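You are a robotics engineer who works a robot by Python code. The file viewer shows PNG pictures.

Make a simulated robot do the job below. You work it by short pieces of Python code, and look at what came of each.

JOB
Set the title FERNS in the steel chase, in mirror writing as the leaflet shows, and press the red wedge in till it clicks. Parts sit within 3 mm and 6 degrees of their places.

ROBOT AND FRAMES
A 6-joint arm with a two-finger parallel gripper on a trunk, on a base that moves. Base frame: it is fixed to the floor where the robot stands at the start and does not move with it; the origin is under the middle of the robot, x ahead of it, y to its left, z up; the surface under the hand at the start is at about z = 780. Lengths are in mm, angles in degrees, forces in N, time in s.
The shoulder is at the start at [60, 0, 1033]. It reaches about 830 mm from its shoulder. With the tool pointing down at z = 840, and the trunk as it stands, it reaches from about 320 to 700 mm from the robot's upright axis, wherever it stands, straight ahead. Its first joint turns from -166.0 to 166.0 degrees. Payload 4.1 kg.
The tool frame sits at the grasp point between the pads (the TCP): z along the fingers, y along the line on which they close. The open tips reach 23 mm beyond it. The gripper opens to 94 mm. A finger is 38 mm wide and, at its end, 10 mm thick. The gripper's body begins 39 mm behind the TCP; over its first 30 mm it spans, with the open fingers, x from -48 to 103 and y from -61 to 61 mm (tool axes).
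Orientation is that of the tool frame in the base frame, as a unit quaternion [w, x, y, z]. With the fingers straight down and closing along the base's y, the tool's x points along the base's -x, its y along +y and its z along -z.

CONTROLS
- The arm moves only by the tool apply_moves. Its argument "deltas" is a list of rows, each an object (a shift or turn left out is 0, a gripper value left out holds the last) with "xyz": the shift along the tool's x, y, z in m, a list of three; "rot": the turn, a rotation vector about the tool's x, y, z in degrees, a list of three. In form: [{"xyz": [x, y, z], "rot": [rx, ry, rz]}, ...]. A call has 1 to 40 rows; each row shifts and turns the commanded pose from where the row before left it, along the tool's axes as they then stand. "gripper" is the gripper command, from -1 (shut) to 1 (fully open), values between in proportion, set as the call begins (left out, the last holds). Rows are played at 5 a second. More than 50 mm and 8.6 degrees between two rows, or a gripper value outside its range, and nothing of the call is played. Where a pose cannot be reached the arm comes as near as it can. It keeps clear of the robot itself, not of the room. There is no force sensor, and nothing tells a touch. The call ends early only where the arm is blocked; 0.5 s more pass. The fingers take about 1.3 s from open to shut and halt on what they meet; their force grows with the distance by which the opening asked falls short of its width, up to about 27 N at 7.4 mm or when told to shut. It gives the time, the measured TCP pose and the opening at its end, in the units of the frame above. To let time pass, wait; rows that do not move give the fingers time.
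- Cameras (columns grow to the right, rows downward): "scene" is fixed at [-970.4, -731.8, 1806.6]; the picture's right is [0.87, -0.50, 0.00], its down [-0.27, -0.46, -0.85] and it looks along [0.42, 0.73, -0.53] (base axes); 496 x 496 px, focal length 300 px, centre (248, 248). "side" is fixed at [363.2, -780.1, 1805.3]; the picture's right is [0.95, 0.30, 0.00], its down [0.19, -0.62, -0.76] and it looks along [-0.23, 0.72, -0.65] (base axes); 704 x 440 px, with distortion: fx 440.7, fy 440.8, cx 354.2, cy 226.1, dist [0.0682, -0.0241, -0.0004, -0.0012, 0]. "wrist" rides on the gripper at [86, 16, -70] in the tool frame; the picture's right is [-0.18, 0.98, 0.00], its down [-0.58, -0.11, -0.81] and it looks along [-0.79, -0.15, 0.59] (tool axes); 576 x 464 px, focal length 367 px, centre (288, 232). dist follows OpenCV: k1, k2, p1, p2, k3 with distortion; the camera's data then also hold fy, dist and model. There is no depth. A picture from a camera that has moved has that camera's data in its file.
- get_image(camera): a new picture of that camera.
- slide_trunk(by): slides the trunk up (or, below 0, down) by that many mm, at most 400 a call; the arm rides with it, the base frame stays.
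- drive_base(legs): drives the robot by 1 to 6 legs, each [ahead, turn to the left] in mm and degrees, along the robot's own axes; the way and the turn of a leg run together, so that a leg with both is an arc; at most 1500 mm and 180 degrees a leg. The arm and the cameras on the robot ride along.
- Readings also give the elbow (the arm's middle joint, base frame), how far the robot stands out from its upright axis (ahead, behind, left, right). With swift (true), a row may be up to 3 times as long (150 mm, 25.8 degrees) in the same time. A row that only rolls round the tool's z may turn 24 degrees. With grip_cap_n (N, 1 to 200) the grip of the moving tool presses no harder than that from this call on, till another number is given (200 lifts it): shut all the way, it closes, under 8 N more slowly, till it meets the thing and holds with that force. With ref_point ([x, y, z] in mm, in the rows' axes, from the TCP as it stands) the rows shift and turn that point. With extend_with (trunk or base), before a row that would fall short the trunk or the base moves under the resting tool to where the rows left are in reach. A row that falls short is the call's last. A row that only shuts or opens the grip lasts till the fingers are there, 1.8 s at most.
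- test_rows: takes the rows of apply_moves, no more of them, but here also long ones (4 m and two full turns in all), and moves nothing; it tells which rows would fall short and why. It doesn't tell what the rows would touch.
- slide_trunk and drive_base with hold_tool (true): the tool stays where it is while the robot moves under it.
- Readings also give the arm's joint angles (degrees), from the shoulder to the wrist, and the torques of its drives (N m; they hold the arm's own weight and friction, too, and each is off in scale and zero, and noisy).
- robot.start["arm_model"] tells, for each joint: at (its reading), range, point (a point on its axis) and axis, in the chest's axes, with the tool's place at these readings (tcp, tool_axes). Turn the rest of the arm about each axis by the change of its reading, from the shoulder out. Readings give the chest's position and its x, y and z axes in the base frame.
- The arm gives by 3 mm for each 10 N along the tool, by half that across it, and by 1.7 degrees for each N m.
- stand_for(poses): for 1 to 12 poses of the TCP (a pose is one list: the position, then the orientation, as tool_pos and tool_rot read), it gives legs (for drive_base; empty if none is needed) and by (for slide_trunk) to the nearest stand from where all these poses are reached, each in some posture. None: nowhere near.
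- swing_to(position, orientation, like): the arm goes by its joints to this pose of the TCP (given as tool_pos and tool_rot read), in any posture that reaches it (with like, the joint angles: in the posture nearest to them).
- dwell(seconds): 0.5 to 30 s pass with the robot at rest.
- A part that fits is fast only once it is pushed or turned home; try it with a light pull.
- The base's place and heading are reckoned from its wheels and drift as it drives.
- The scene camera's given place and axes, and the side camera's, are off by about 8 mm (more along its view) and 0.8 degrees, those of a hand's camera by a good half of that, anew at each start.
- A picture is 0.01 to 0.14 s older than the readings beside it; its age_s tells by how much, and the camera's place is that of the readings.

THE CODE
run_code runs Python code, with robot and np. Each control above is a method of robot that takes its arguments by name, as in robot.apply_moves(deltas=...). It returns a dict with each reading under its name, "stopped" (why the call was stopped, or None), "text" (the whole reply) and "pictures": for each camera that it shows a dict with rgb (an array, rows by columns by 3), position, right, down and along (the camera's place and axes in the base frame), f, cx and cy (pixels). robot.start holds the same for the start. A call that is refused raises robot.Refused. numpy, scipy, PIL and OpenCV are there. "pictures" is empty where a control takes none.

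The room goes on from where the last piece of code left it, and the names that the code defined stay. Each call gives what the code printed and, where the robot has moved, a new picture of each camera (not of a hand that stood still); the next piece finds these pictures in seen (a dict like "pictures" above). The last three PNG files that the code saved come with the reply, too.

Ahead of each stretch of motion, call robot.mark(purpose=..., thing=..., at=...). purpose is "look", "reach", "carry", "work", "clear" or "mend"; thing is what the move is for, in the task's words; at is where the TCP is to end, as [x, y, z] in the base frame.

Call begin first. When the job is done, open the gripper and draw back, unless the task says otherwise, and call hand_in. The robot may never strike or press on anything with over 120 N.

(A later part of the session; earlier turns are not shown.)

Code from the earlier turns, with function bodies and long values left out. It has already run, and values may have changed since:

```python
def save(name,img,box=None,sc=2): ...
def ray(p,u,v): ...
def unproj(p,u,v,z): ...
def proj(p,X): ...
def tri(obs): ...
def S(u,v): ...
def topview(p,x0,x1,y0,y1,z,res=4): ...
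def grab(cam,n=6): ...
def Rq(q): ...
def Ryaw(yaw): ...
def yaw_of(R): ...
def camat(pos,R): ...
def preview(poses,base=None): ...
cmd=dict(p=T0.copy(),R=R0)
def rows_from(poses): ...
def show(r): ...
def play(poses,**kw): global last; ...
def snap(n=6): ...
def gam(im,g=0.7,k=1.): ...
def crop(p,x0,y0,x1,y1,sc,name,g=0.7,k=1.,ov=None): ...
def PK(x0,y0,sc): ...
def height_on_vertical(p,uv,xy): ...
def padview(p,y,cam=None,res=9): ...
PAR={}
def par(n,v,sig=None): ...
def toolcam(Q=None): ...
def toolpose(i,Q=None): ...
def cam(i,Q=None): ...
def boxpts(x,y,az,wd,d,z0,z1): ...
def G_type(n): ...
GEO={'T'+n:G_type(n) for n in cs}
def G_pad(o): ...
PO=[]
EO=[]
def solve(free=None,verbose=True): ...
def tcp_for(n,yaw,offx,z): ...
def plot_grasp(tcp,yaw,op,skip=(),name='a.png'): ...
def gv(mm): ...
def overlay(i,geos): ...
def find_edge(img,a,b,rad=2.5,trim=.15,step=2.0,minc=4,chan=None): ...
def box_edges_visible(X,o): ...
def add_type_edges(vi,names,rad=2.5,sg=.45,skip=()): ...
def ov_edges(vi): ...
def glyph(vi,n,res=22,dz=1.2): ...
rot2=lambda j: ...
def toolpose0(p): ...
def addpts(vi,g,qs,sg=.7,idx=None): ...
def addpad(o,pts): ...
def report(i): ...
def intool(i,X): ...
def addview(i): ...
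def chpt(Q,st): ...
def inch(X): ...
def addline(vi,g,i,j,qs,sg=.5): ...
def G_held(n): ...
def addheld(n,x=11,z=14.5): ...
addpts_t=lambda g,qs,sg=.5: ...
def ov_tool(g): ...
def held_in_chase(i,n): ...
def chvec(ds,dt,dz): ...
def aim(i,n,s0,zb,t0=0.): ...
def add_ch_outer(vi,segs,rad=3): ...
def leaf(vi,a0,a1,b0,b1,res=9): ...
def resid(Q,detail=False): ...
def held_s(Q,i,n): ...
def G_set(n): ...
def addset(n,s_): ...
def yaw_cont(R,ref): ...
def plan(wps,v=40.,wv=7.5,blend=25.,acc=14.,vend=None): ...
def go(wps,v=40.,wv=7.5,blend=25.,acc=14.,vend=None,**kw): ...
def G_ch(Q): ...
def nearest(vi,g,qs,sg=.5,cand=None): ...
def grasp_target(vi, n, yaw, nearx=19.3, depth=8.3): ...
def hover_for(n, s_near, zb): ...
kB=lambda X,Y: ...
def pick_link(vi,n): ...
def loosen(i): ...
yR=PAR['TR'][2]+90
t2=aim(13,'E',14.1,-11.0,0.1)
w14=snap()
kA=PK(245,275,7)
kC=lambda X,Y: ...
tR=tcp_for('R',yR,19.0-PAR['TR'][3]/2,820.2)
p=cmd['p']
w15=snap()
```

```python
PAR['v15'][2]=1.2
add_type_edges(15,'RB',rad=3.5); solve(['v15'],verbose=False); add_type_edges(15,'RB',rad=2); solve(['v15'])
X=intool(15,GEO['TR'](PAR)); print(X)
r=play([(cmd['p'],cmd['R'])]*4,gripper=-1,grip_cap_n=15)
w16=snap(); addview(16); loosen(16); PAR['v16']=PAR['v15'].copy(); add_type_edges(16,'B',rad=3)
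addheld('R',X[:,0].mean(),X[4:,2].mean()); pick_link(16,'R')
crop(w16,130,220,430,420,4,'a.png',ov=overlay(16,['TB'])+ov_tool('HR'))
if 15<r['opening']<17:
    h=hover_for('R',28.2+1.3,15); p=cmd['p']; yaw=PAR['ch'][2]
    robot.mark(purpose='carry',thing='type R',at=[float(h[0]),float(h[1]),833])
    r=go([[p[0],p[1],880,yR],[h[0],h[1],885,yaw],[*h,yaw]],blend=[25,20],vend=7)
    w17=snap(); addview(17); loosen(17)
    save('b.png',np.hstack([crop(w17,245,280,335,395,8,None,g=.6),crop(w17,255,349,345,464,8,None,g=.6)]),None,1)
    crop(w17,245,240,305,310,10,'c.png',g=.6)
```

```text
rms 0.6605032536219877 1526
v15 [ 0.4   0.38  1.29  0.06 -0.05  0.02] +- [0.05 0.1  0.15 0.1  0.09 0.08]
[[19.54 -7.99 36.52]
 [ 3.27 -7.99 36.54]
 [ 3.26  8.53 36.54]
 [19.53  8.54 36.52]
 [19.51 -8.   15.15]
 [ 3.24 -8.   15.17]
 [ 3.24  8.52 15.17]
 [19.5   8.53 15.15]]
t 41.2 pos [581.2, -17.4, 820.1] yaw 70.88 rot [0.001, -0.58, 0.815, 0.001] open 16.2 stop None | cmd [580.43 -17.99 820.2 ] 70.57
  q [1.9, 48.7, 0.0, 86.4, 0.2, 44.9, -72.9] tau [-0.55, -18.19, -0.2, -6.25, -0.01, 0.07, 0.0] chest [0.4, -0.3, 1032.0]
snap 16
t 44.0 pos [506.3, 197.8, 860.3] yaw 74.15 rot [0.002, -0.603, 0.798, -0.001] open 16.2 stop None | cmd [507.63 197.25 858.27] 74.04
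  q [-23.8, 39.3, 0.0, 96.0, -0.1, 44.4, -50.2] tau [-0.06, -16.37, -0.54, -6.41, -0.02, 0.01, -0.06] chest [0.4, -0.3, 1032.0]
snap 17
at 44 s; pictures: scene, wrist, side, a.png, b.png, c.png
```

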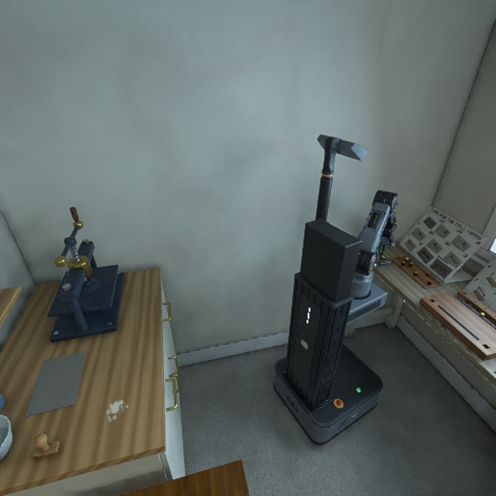

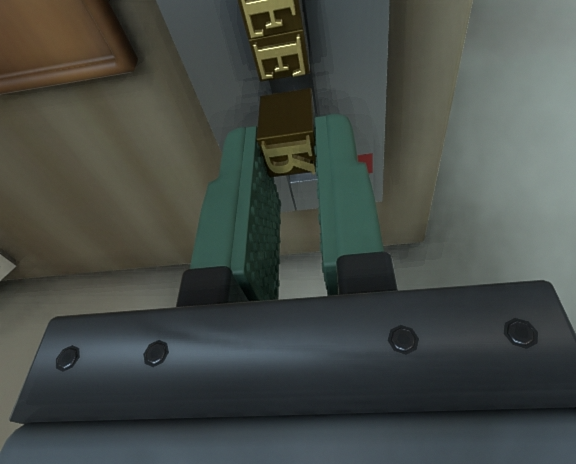

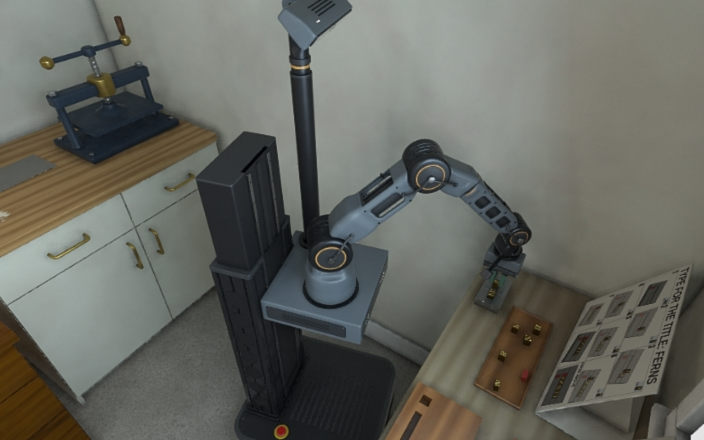

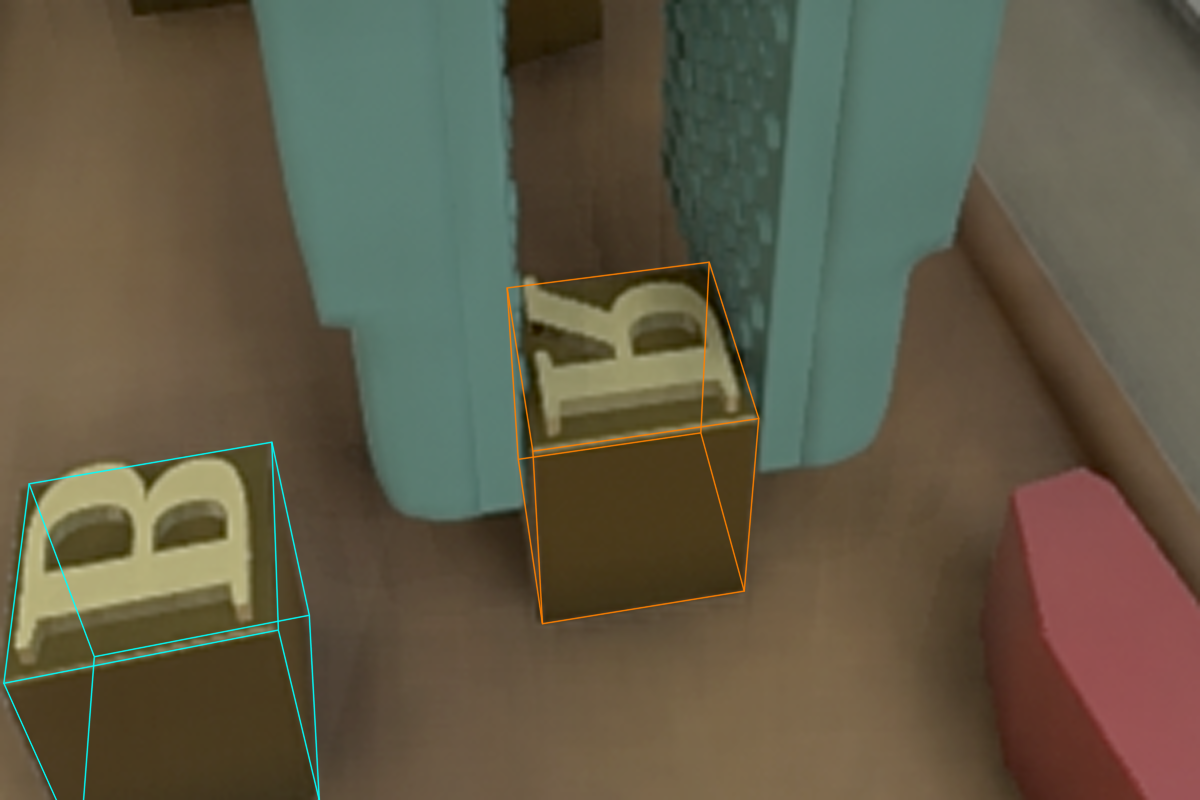

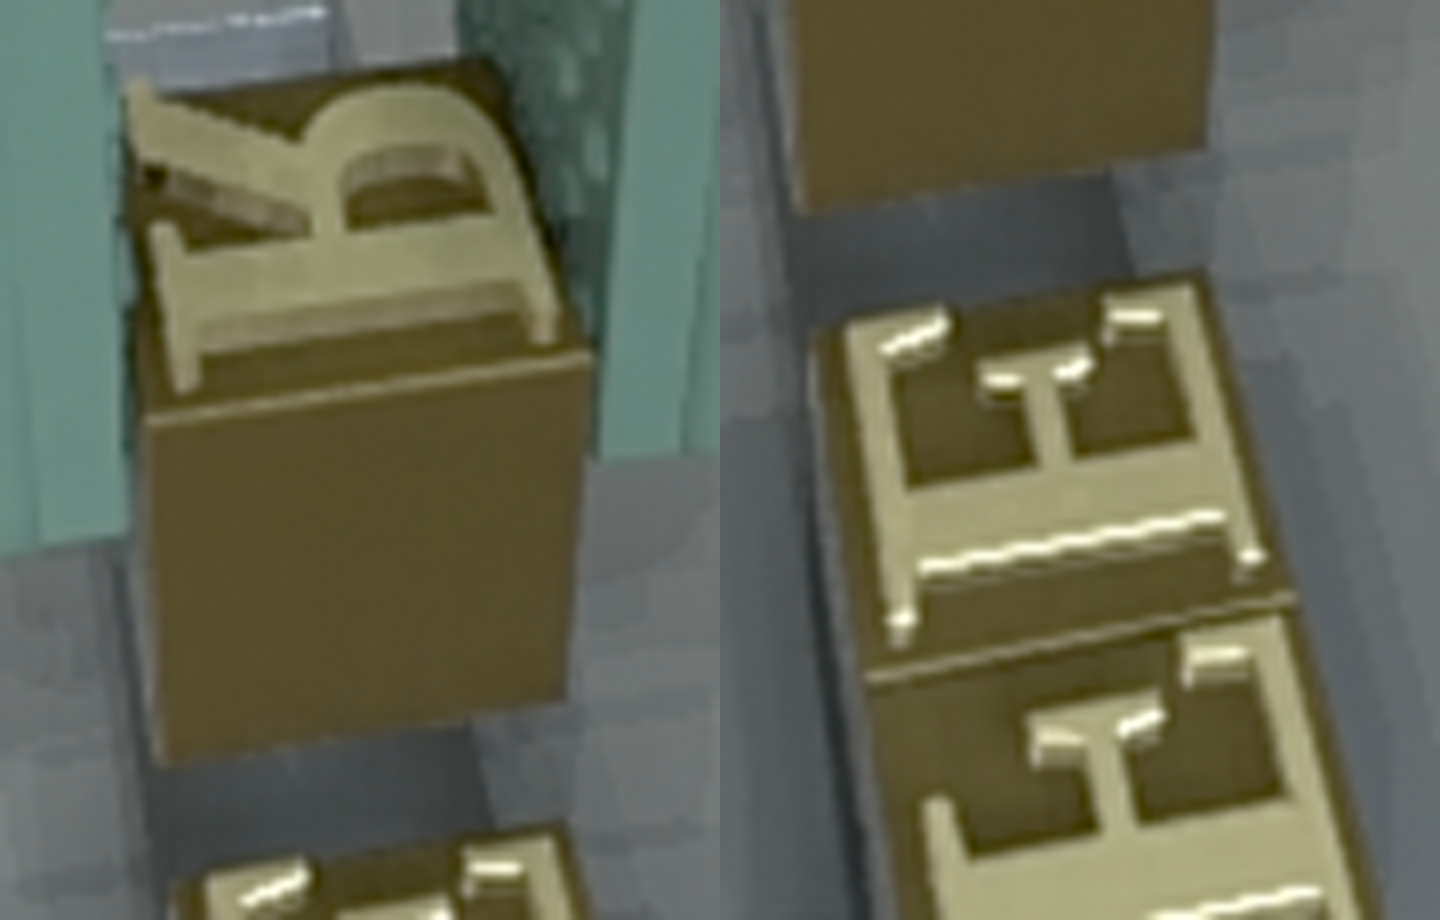

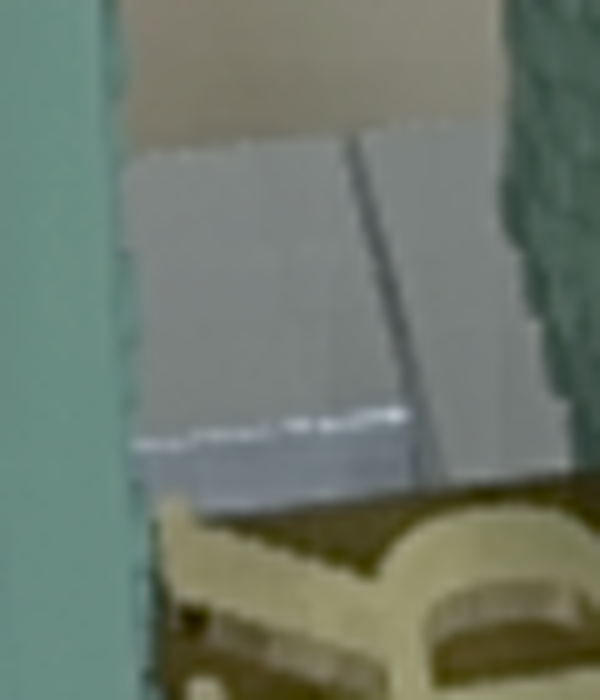

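```python
kA=PK(245,280,8); kB=lambda X,Y:PK(255,349,8)(X-720,Y); kC=PK(245,240,10)
addpts_t('HR',{7:kA(146,423),4:kA(593,355),3:kA(162,768),0:kA(566,699),5:kA(497,55)}); EO.append(('tool','HR',5,6,np.array([kA(200,88)]),.6))
addpts(17,'PE',{7:kB(864,680),4:kB(1299,595),6:kB(810,331),5:kB(1208,266)},.5); addline(17,'PF',4,5,[kB(1383,910)])
addpts(17,'ch',{16:kC(350,136),2:kC(417,411)}); addline(17,'ch',10,11,[kC(140,155),kC(495,117)]); addline(17,'ch',2,3,[kC(145,444)])
add_ch_outer(17,[(8,11,0.3,.9),(9,10,.3,.55)])
solve(['v16','v17','HR','TR','PE']); print(held_in_chase(17,'R')); print(inch(GEO['PE'](PAR))[4:])
```

```text
rms 0.6584434933217893 1611
TR [576.77 -28.29 -19.4   16.16] +- [0.05 0.06 0.28 0.12]
PE [21.22 -0.08 -0.46] +- [0.12 0.07 0.36]
v16 [ 0.69  0.23  1.4   0.01  0.   -0.02] +- [0.07 0.28 0.43 0.1  0.1  0.1 ]
HR [11.29  0.01 15.43  0.09 -0.02] +- [0.34 0.09 0.42 0.41 0.23]
v17 [ 0.09  0.29  0.65 -0.01 -0.03 -0.  ] +- [0.12 0.19 0.19 0.09 0.1  0.08]
[[29.92  8.27 15.39]
 [46.09  8.27 15.37]
 [46.09 -8.26 15.36]
 [29.92 -8.26 15.39]
 [29.96  8.26 36.76]
 [46.12  8.26 36.73]
 [46.12 -8.26 36.73]
 [29.96 -8.26 36.76]]
[[14.34  8.24 10.1 ]
 [28.22  8.13 10.1 ]
 [28.09 -8.39 10.1 ]
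 [14.21 -8.28 10.1 ]]
at 44 s; pictures: none, as the robot has not moved
```

```python
t1=aim(17,'R',29.4,12.); t2=aim(17,'R',29.2,2.5)
r=go([[*t1,yaw],[*t2,yaw]],v=7,acc=4,blend=2)
w18=snap(); addview(18); loosen(18)
save('a.png',np.hstack([crop(w18,245,320,345,464,7,None,g=.6),crop(w18,245,200,345,344,7,None,g=.6)]),None,1)
```

```text
t 45.0 pos [507.8, 197.4, 847.9] yaw 74.15 rot [0.002, -0.603, 0.798, -0.001] open 16.2 stop None | cmd [507.42 196.56 845.39] 74.04
  q [-23.8, 40.6, 0.0, 96.2, -0.1, 42.9, -50.3] tau [-0.21, -17.72, -0.29, -5.81, 0.03, 0.01, -0.03] chest [0.4, -0.3, 1032.0]
snap 18
at 45 s; pictures: scene, wrist, side, a.png
```

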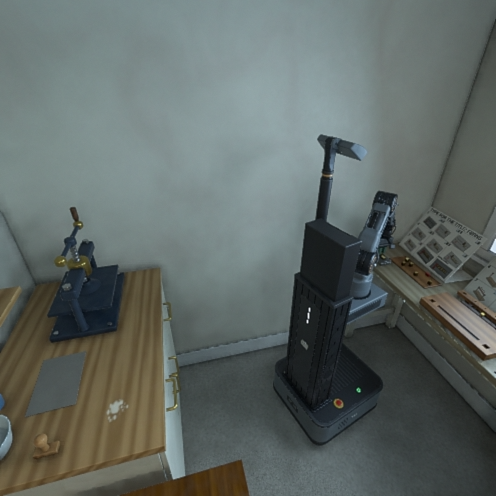

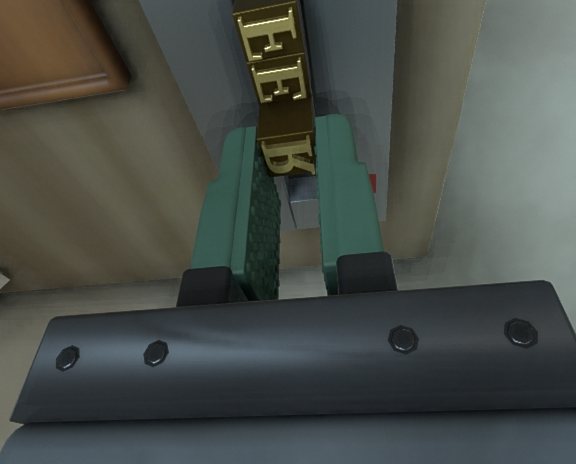

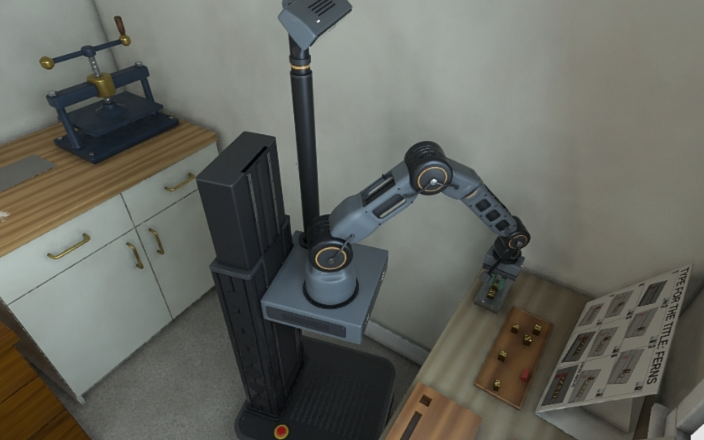

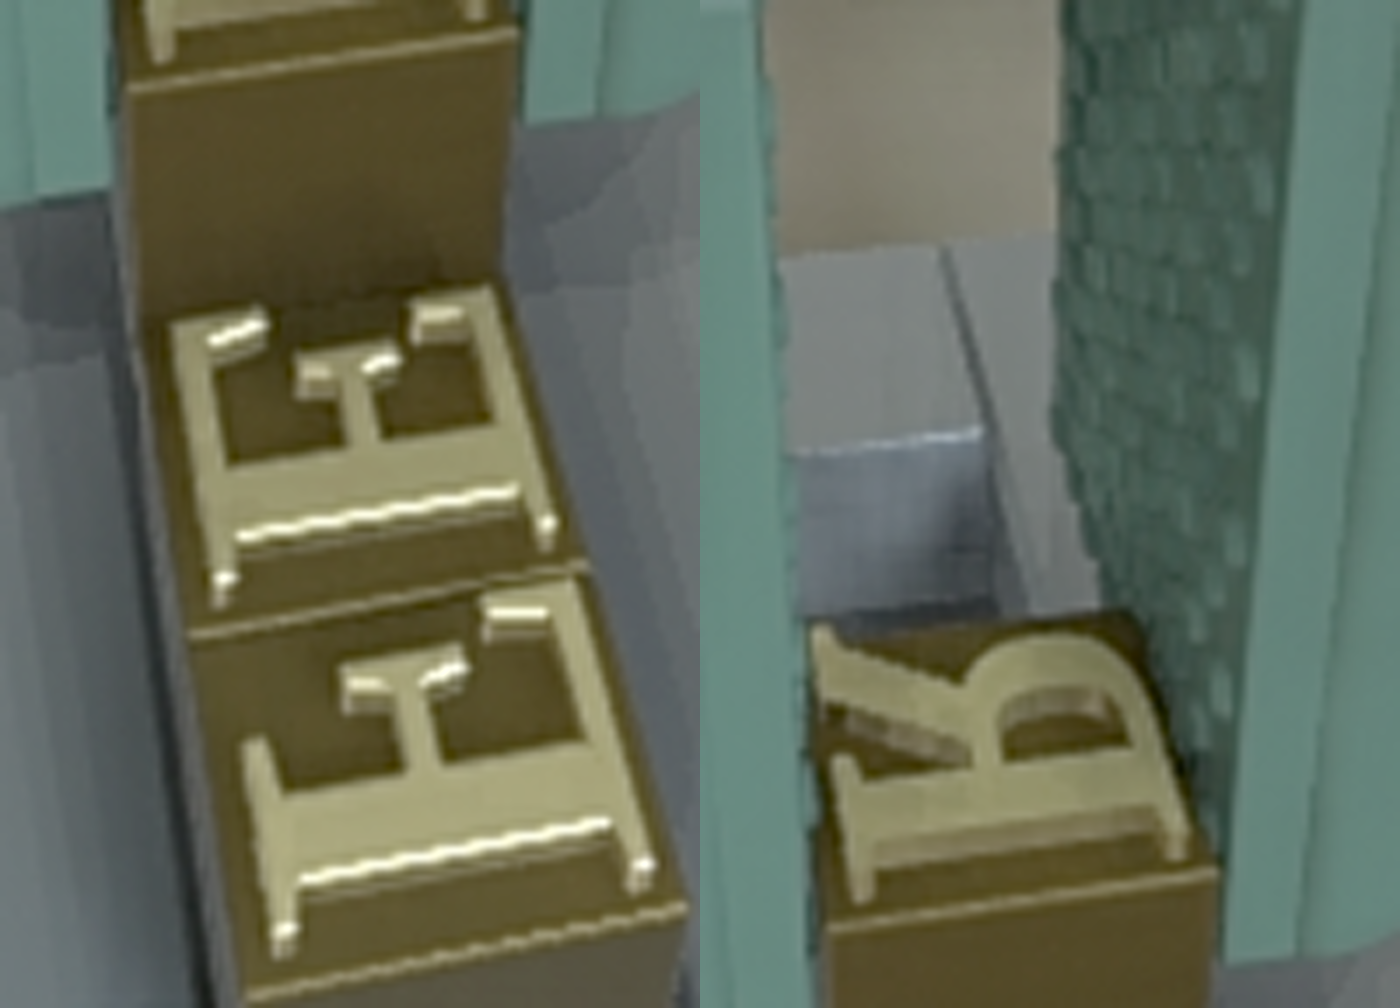

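```python
kA=PK(245,320,7); kC=lambda X,Y:PK(245,200,7)(X-700,Y)
addpts(18,'PE',{7:kA(186,638),4:kA(589,563)},.5); addline(18,'PE',6,7,[kA(141,330)]); addline(18,'PE',4,5,[kA(506,290)]); addpts(18,'PF',{7:kA(244,997),4:kA(689,906)},.5)
addpts(18,'ch',{16:kC(943,246),2:kC(988,429)}); addline(18,'ch',10,11,[kC(785,260),kC(1050,233)]); addline(18,'ch',2,3,[kC(805,454)])
add_ch_outer(18,[(8,11,0.2,.85),(9,10,.22,.45)])
solve(['v18']); print(held_in_chase(18,'R'))
```

```text
rms 0.6540005557387483 1649
v18 [ 0.14  0.27  1.89  0.05 -0.01  0.01] +- [0.09 0.1  0.16 0.09 0.09 0.08]
[[29.22  8.3   3.73]
 [45.39  8.3   3.72]
 [45.38 -8.23  3.73]
 [29.22 -8.23  3.74]
 [29.24  8.31 25.1 ]
 [45.4   8.31 25.09]
 [45.4  -8.22 25.1 ]
 [29.23 -8.22 25.11]]
at 45 s; pictures: none, as the robot has not moved
```

```python
t1=aim(18,'R',28.7,-3,-.05); t2=aim(18,'R',28.3,-10.8,-.1)
r=go([[*t1,yaw],[*t2,yaw]],v=4,acc=3,blend=2)
w19=snap(); addview(19); loosen(19)
save('a.png',np.hstack([crop(w19,245,320,345,464,7,None,g=.6),crop(w19,245,190,345,334,7,None,g=.6)]),None,1)
```

```text
t 46.3 pos [506.8, 197.2, 833.6] yaw 74.15 rot [0.002, -0.603, 0.798, -0.001] open 16.2 stop None | cmd [507.04 195.71 830.87] 74.04
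  q [-23.7, 42.5, 0.0, 96.1, -0.1, 41.2, -50.3] tau [-0.59, -17.27, -0.19, -5.98, -0.04, -0.03, 0.0] chest [0.5, -0.2, 1031.9]
snap 19
at 46 s; pictures: scene, wrist, side, a.png
```

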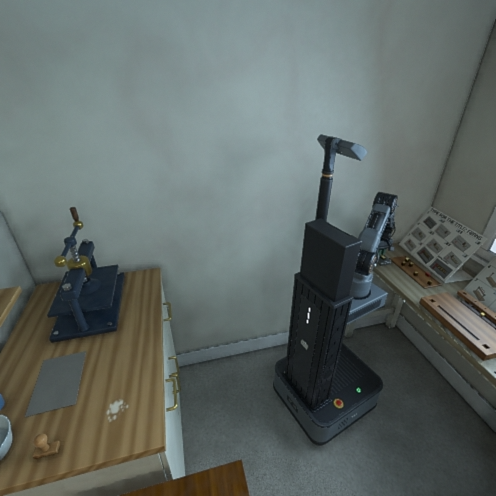

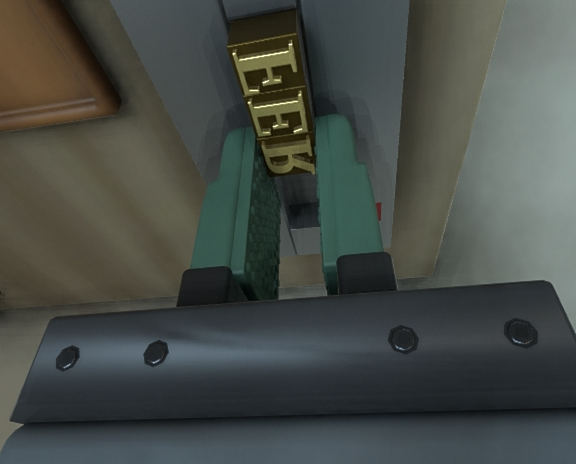

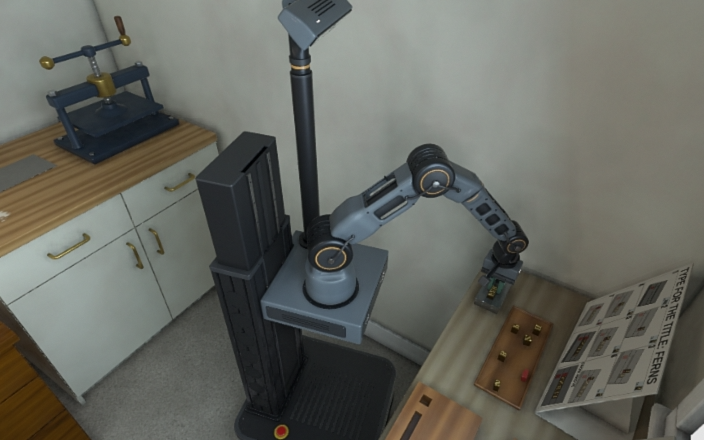

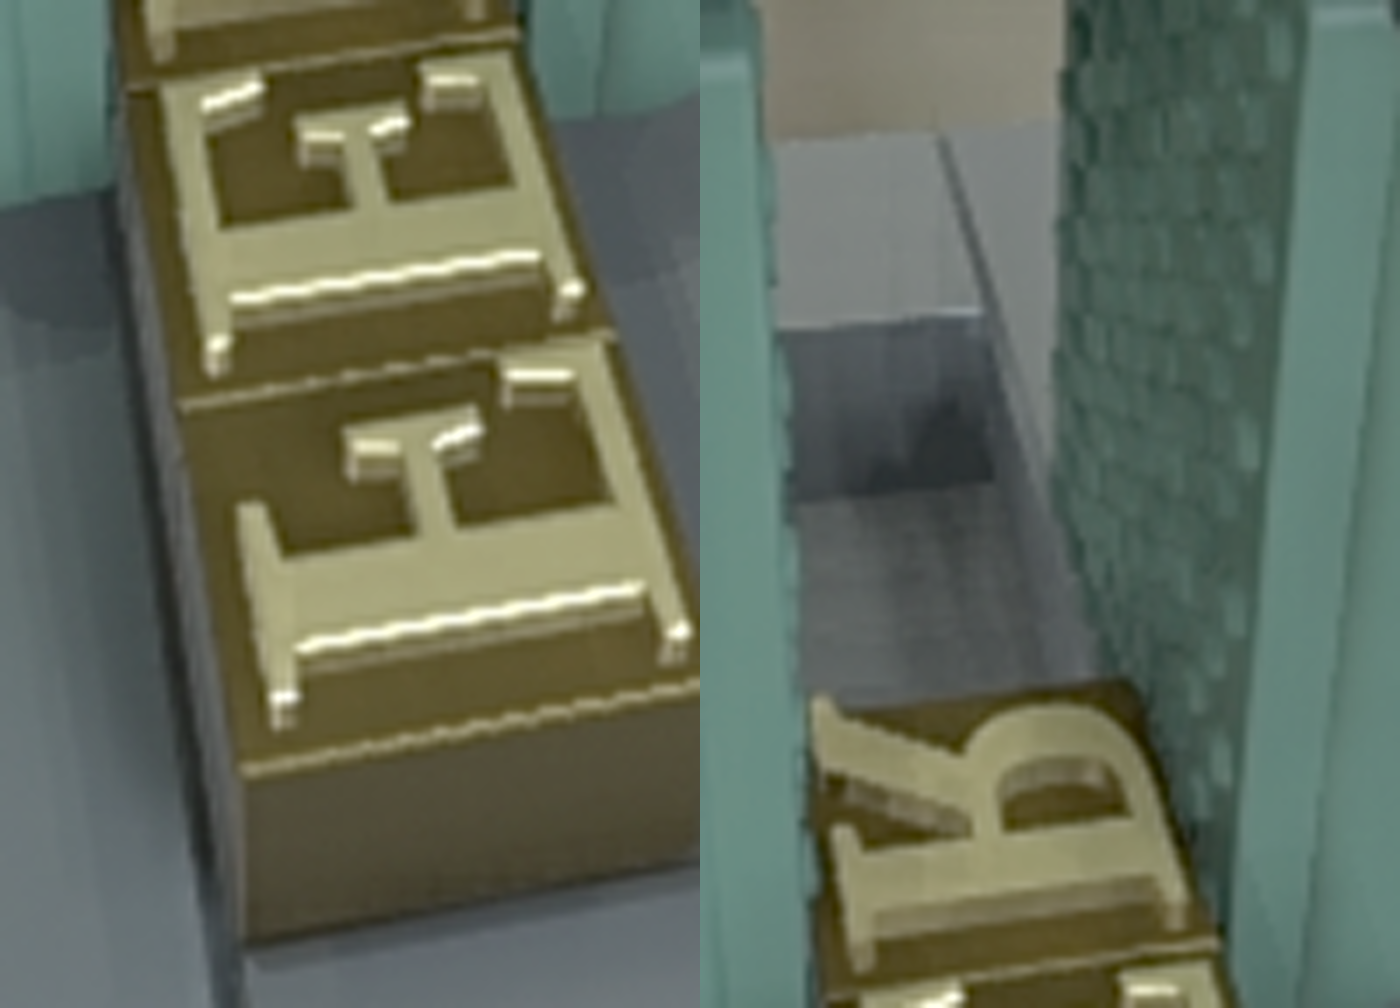

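```python
kA=PK(245,320,7); kC=lambda X,Y:PK(245,190,7)(X-700,Y)
addpts(19,'PE',{7:kA(178,406),4:kA(617,333)},.5); addline(19,'PE',6,7,[kA(124,100)]); addline(19,'PE',4,5,[kA(528,62)]); addpts(19,'PF',{7:kA(238,772)},.5); addline(19,'PF',4,7,[kA(690,684)]); addline(19,'ch',0,1,[kA(260,945),kA(690,865)])
addpts(19,'ch',{16:kC(941,131),2:kC(988,312)}); addline(19,'ch',10,11,[kC(785,141),kC(1050,120)]); addline(19,'ch',2,3,[kC(790,330)])
add_ch_outer(19,[(8,11,0.15,.8),(9,10,.17,.4)])
solve(['v19']); print(held_in_chase(19,'R'))
robot.mark(purpose='clear',thing='type R',at=[float(x) for x in cmd['p']+[0,0,45]])
r=play([(cmd['p'],cmd['R'])]*2,gripper=gv(24))
w20=snap(); addview(20); loosen(20); addset('R',36.7)
save('a.png',np.hstack([crop(w20,245,275,350,425,7,None,g=.6),crop(w20,245,170,345,320,7,None,g=.6)]),None,1)
yN=PAR['TN'][2]+90; tN=tcp_for('N',yN,19.0-PAR['TN'][3]/2,820.2); p=cmd['p']; print(tN,yN)
robot.mark(purpose='reach',thing='type N',at=[float(x) for x in tN])
r=go([[p[0],p[1],875,74],[tN[0],tN[1],878,yN],[*tN,yN]],blend=[22,25],wv=8.4,vend=6)
w21=snap(); addview(21); loosen(21); PAR['v21'][2]=1.3
crop(w21,100,200,560,440,3,'b.png',ov=overlay(21,['TH','TN','TP']))
```

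```text
rms 0.6493712666662596 1688
v19 [ 0.34  0.66  1.11  0.04 -0.03  0.  ] +- [0.07 0.08 0.13 0.08 0.09 0.08]
[[ 28.73   8.26 -11.56]
 [ 44.89   8.26 -11.58]
 [ 44.89  -8.27 -11.58]
 [ 28.72  -8.27 -11.57]
 [ 28.74   8.26   9.8 ]
 [ 44.9    8.26   9.79]
 [ 44.9   -8.27   9.79]
 [ 28.74  -8.27   9.8 ]]
t 47.3 pos [506.8, 197.3, 834.0] yaw 74.15 rot [0.002, -0.603, 0.798, -0.001] open 24.1 stop None | cmd [507.04 195.71 830.87] 74.04
  q [-23.7, 42.5, 0.0, 96.1, -0.1, 41.2, -50.3] tau [-0.39, -17.01, -0.25, -5.85, 0.03, 0.05, 0.04] chest [0.4, -0.3, 1032.0]
snap 20
[611.26  42.88 820.2 ] -0.8810628946727803
t 50.8 pos [611.2, 43.2, 821.7] yaw -0.69 rot [-0.001, 0.006, 1.0, 0.001] open 24.1 stop None | cmd [611.26  42.88 820.2 ] -0.88
  q [-4.4, 53.6, 0.0, 76.6, 0.3, 49.9, 4.9] tau [-0.75, -19.82, -0.41, -6.56, 0.02, -0.06, -0.02] chest [0.5, -0.3, 1032.0]
snap 21
at 51 s; pictures: scene, wrist, side, a.png, b.png
```

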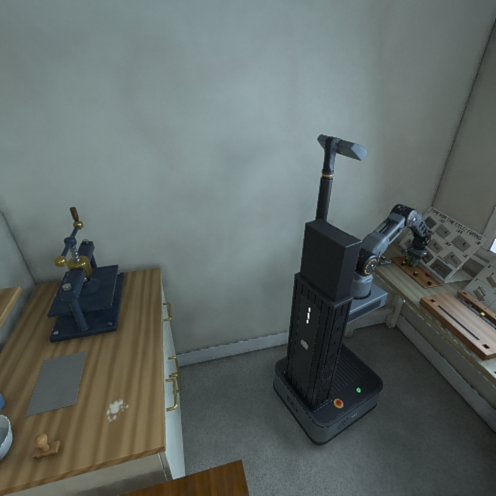

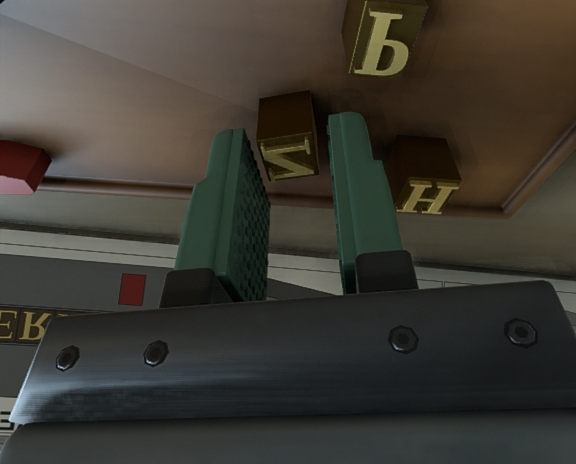

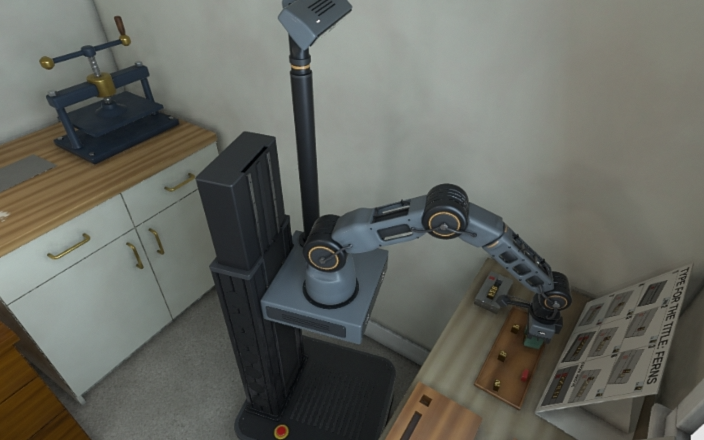

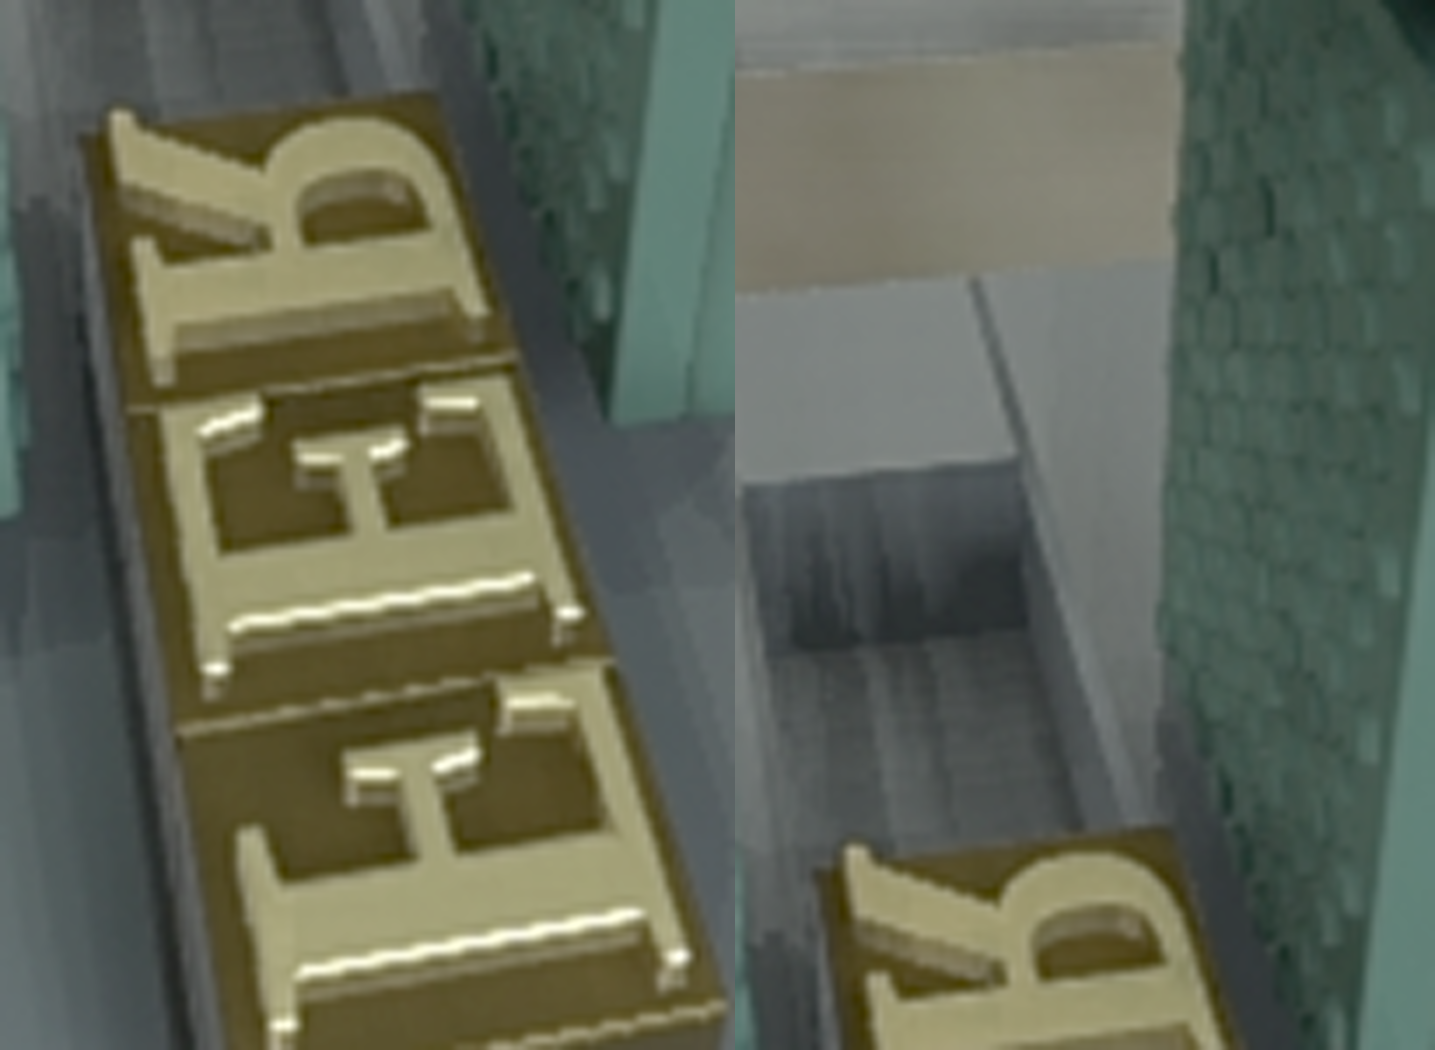

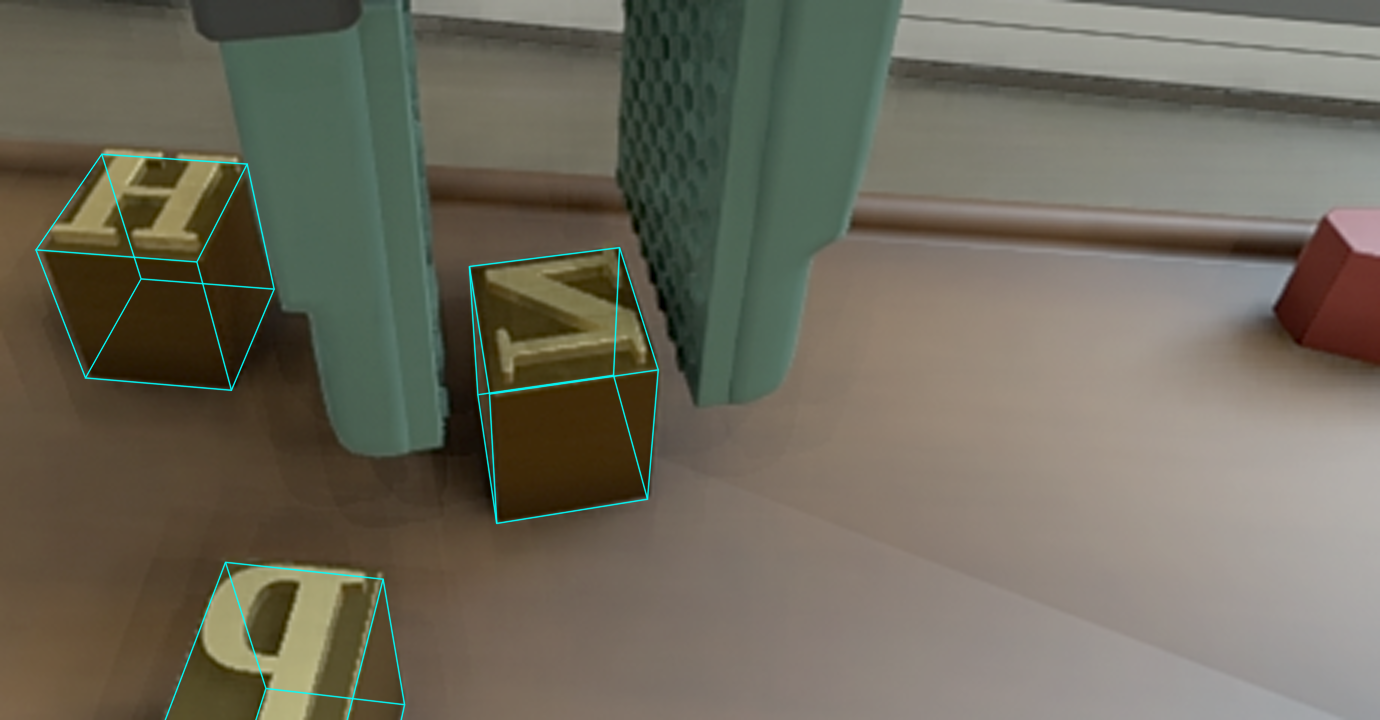

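```python
kA=PK(245,275,7); kC=lambda X,Y:PK(245,170,7)(X-735,Y)
addpts(20,'PR',{7:kA(126,412),4:kA(517,358),6:kA(80,138),5:kA(437,91)},.5); addpts(20,'PE',{7:kA(175,731),4:kA(615,659)},.5); addpts(20,'PF',{4:kA(727,1005)},.5)
addpts(20,'ch',{16:kC(975,276),2:kC(1022,455)}); addline(20,'ch',10,11,[kC(745,293),kC(1160,258)]); addline(20,'ch',2,3,[kC(755,484)])
add_ch_outer(20,[(8,11,0.15,.5),(9,10,.17,.33)])
add_type_edges(21,'NH',rad=2.5); solve(['v20','v21','PR']); print(inch(GEO['PR'](PAR))[4:])
X=intool(21,GEO['TN'](PAR)); print(X)
r=play([(cmd['p'],cmd['R'])]*4,gripper=-1,grip_cap_n=15)
w22=snap(); addview(22); loosen(22); PAR['v22']=PAR['v21'].copy(); add_type_edges(22,'H',rad=3)
addheld('N',X[:,0].mean(),X[4:,2].mean()); pick_link(22,'N')
if 15<r['opening']<17:
    sfar=inch(GEO['PR'](PAR))[[5,6],0].mean()
    h=hover_for('N',sfar+1.2,14.5); p=cmd['p']; yaw=PAR['ch'][2]
    robot.mark(purpose='carry',thing='type N',at=[float(h[0]),float(h[1]),832])
    r=go([[p[0],p[1],880,yN],[h[0],h[1],885,yaw],[*h,yaw]],blend=[25,20],wv=8.4,vend=7)
    w23=snap(); addview(23); loosen(23)
    save('b.png',np.hstack([crop(w23,245,255,335,385,8,None,g=.6),crop(w23,255,334,345,464,8,None,g=.6)]),None,1)
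```

```text
rms 0.7127064818172058 1802
v20 [ 0.48  0.84  1.44  0.03 -0.01  0.02] +- [0.08 0.1  0.12 0.08 0.09 0.08]
PR [36.46 -0.05  0.17] +- [0.16 0.1  0.52]
v21 [-0.39  0.45  2.01 -0.03  0.3  -0.01] +- [0.12 0.06 0.15 0.09 0.18 0.08]
[[28.35  8.19 10.1 ]
 [44.52  8.24 10.1 ]
 [44.57 -8.29 10.1 ]
 [28.4  -8.34 10.1 ]]
[[18.41 -8.69 37.36]
 [ 1.22 -8.68 37.27]
 [ 1.23  7.84 37.26]
 [18.41  7.84 37.35]
 [18.52 -8.7  15.99]
 [ 1.34 -8.7  15.9 ]
 [ 1.34  7.83 15.89]
 [18.53  7.83 15.98]]
t 52.4 pos [612.5, 43.9, 823.5] yaw -0.69 rot [-0.001, 0.006, 1.0, 0.001] open 16.2 stop None | cmd [611.26  42.88 820.2 ] -0.88
  q [-4.5, 53.6, 0.0, 76.5, 0.3, 50.0, 5.0] tau [-0.57, -19.48, -0.44, -6.29, 0.07, 0.01, 0.0] chest [0.4, -0.3, 1032.0]
snap 22
t 55.8 pos [513.6, 213.1, 860.6] yaw 73.90 rot [-0.002, -0.601, 0.799, 0.0] open 16.2 stop None | cmd [511.8  211.85 858.55] 74.04
  q [-25.1, 40.9, 0.0, 92.9, -0.1, 46.3, -48.8] tau [-1.03, -18.13, -0.05, -6.05, -0.03, -0.02, 0.06] chest [0.4, -0.3, 1032.0]
snap 23
at 56 s; pictures: scene, wrist, side, b.png
```

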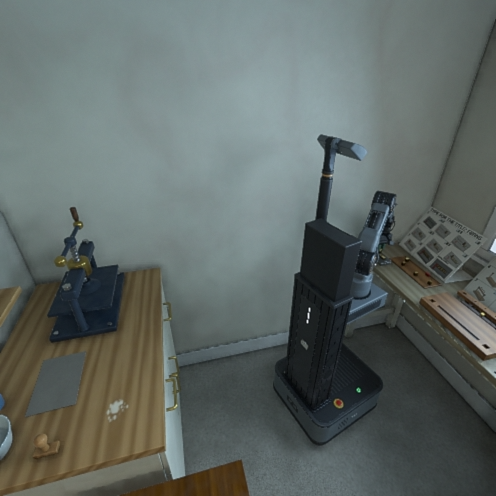

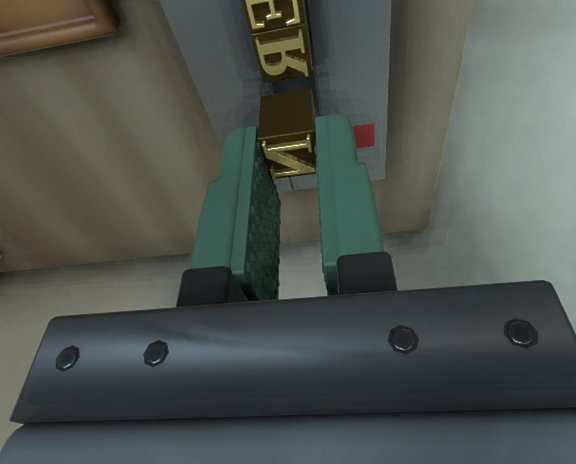

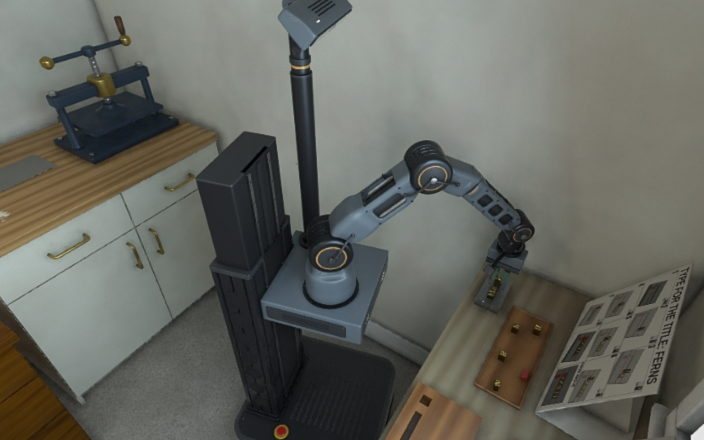

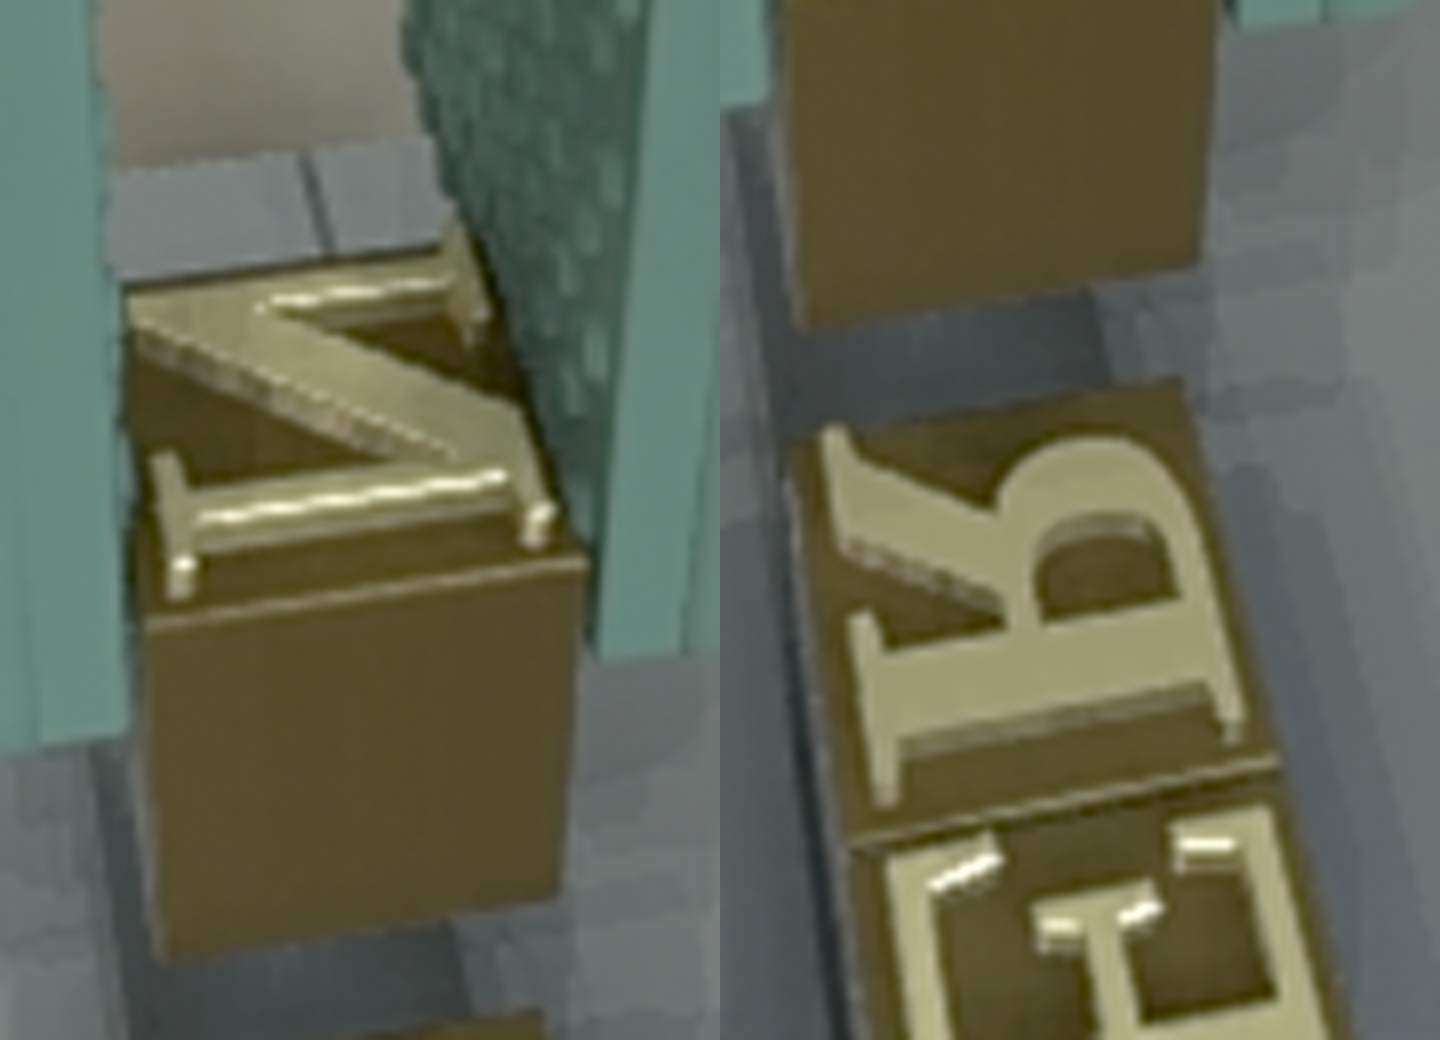

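```python
kA=PK(245,255,8); kB=lambda X,Y:PK(255,334,8)(X-720,Y)
addpts_t('HN',{7:kA(144,628),4:kA(589,562),3:kA(160,966),0:kA(559,897)}); EO.append(('tool','HN',5,6,np.array([kA(130,281),kA(430,245)]),.6))
addpts(23,'PR',{7:kB(847,843),4:kB(1281,760),6:kB(786,443),5:kB(1184,375)},.5); addline(23,'PE',4,5,[kB(1358,1030)]); addline(23,'PE',6,7,[kB(875,1030)],.8)
addpts(23,'ch',{16:kA(306,154)}); addline(23,'ch',10,11,[kA(115,174),kA(420,137)])
add_ch_outer(23,[(8,11,0.42,.95),(9,10,.42,.68)])
# drop edge points that lie far off the model
def prune(th=4):
    rs=resid(PAR,True)[len(PO):]; n=0
    for i,(e,r_) in enumerate(zip(list(EO),rs)):
        m=np.abs(r_)<th; n+=(~m).sum(); EO[i]=(*e[:4],e[4][m],e[5])
    EO[:]=[e for e in EO if len(e[4])]; print('pruned',n)
solve(['v21','v22','v23','HN','TN','PR'],verbose=False); prune()
solve(['v21','v22','v23','HN','TN','PR']); print(held_in_chase(23,'N')); print(inch(GEO['PR'](PAR))[4:])
crop(w23,160,240,420,464,4,'a.png',ov=overlay(23,['ch','PR'])+ov_tool('HN'))
```

```text
pruned 9
rms 0.6744132225520256 1893
TN [600.83  43.02 -90.82  17.21] +- [0.04 0.05 0.2  0.07]
PR [36.39 -0.09 -0.03] +- [0.13 0.07 0.34]
v21 [-0.5   0.48  2.1  -0.05  0.24  0.02] +- [0.17 0.07 0.18 0.09 0.17 0.08]
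v22 [ 0.12  0.86  1.71 -0.06 -0.08 -0.01] +- [0.26 0.1  0.29 0.11 0.12 0.1 ]
HN [10.59  0.08 15.81 -0.47 -0.05] +- [0.29 0.09 0.36 0.42 0.23]
v23 [ 0.87  0.11  1.02 -0.04 -0.   -0.05] +- [0.12 0.2  0.2  0.1  0.09 0.09]
[[45.5   8.96 15.59]
 [62.71  8.97 15.72]
 [62.73 -7.55 15.73]
 [45.52 -7.57 15.6 ]
 [45.34  8.97 36.96]
 [62.55  8.99 37.09]
 [62.56 -7.54 37.1 ]
 [45.35 -7.56 36.97]]
[[28.31  8.17 10.1 ]
 [44.47  8.17 10.1 ]
 [44.46 -8.36 10.1 ]
 [28.3  -8.35 10.1 ]]
at 56 s; pictures: a.png
```

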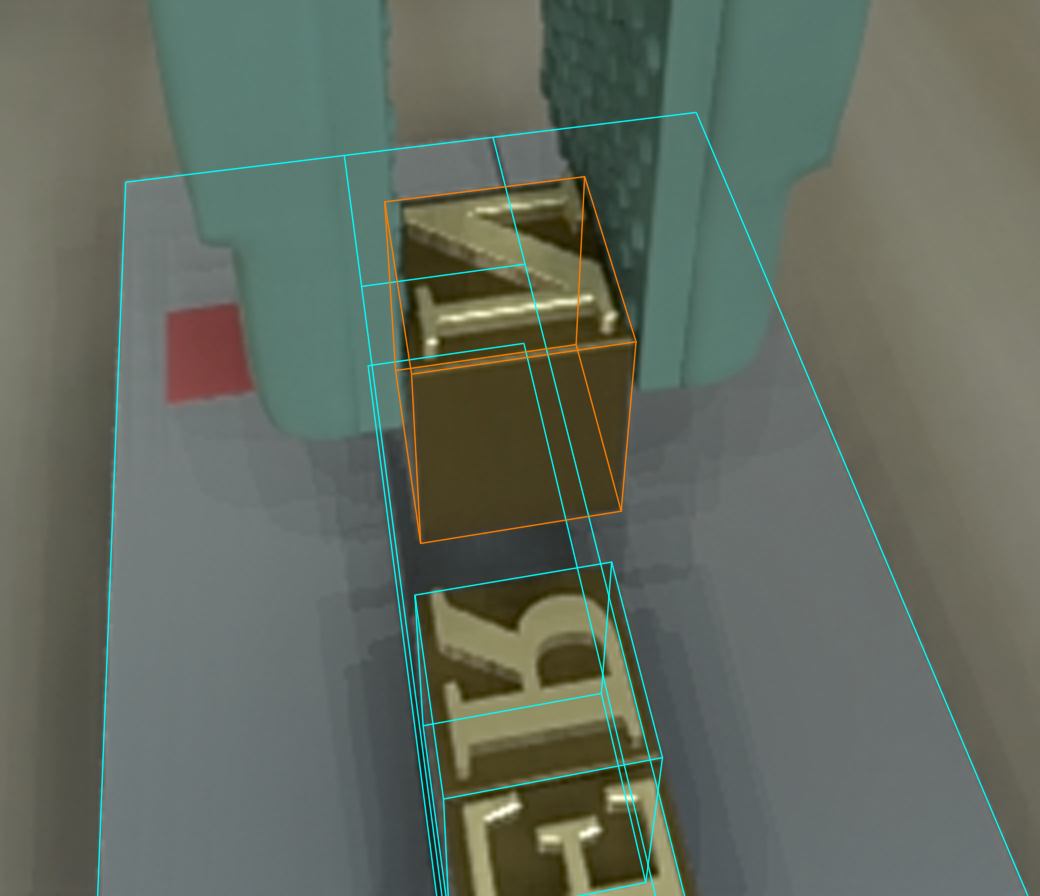

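```python
t1=aim(23,'N',45.8,12.,.1); t2=aim(23,'N',45.6,2.5,.1)
r=go([[*t1,yaw],[*t2,yaw]],v=7,acc=4,blend=2)
w24=snap(); addview(24); loosen(24)
save('a.png',np.hstack([crop(w24,245,320,345,464,7,None,g=.6),crop(w24,245,220,345,364,7,None,g=.6)]),None,1)
```

```text
t 56.8 pos [512.0, 210.8, 847.4] yaw 73.90 rot [-0.002, -0.601, 0.799, 0.0] open 16.2 stop None | cmd [511.25 212.11 845.39] 74.04
  q [-25.1, 42.3, 0.0, 93.0, -0.1, 44.8, -48.7] tau [-0.54, -17.98, -0.32, -5.87, -0.07, -0.02, 0.03] chest [0.5, -0.2, 1032.0]
snap 24
at 57 s; pictures: scene, wrist, side, a.png
```

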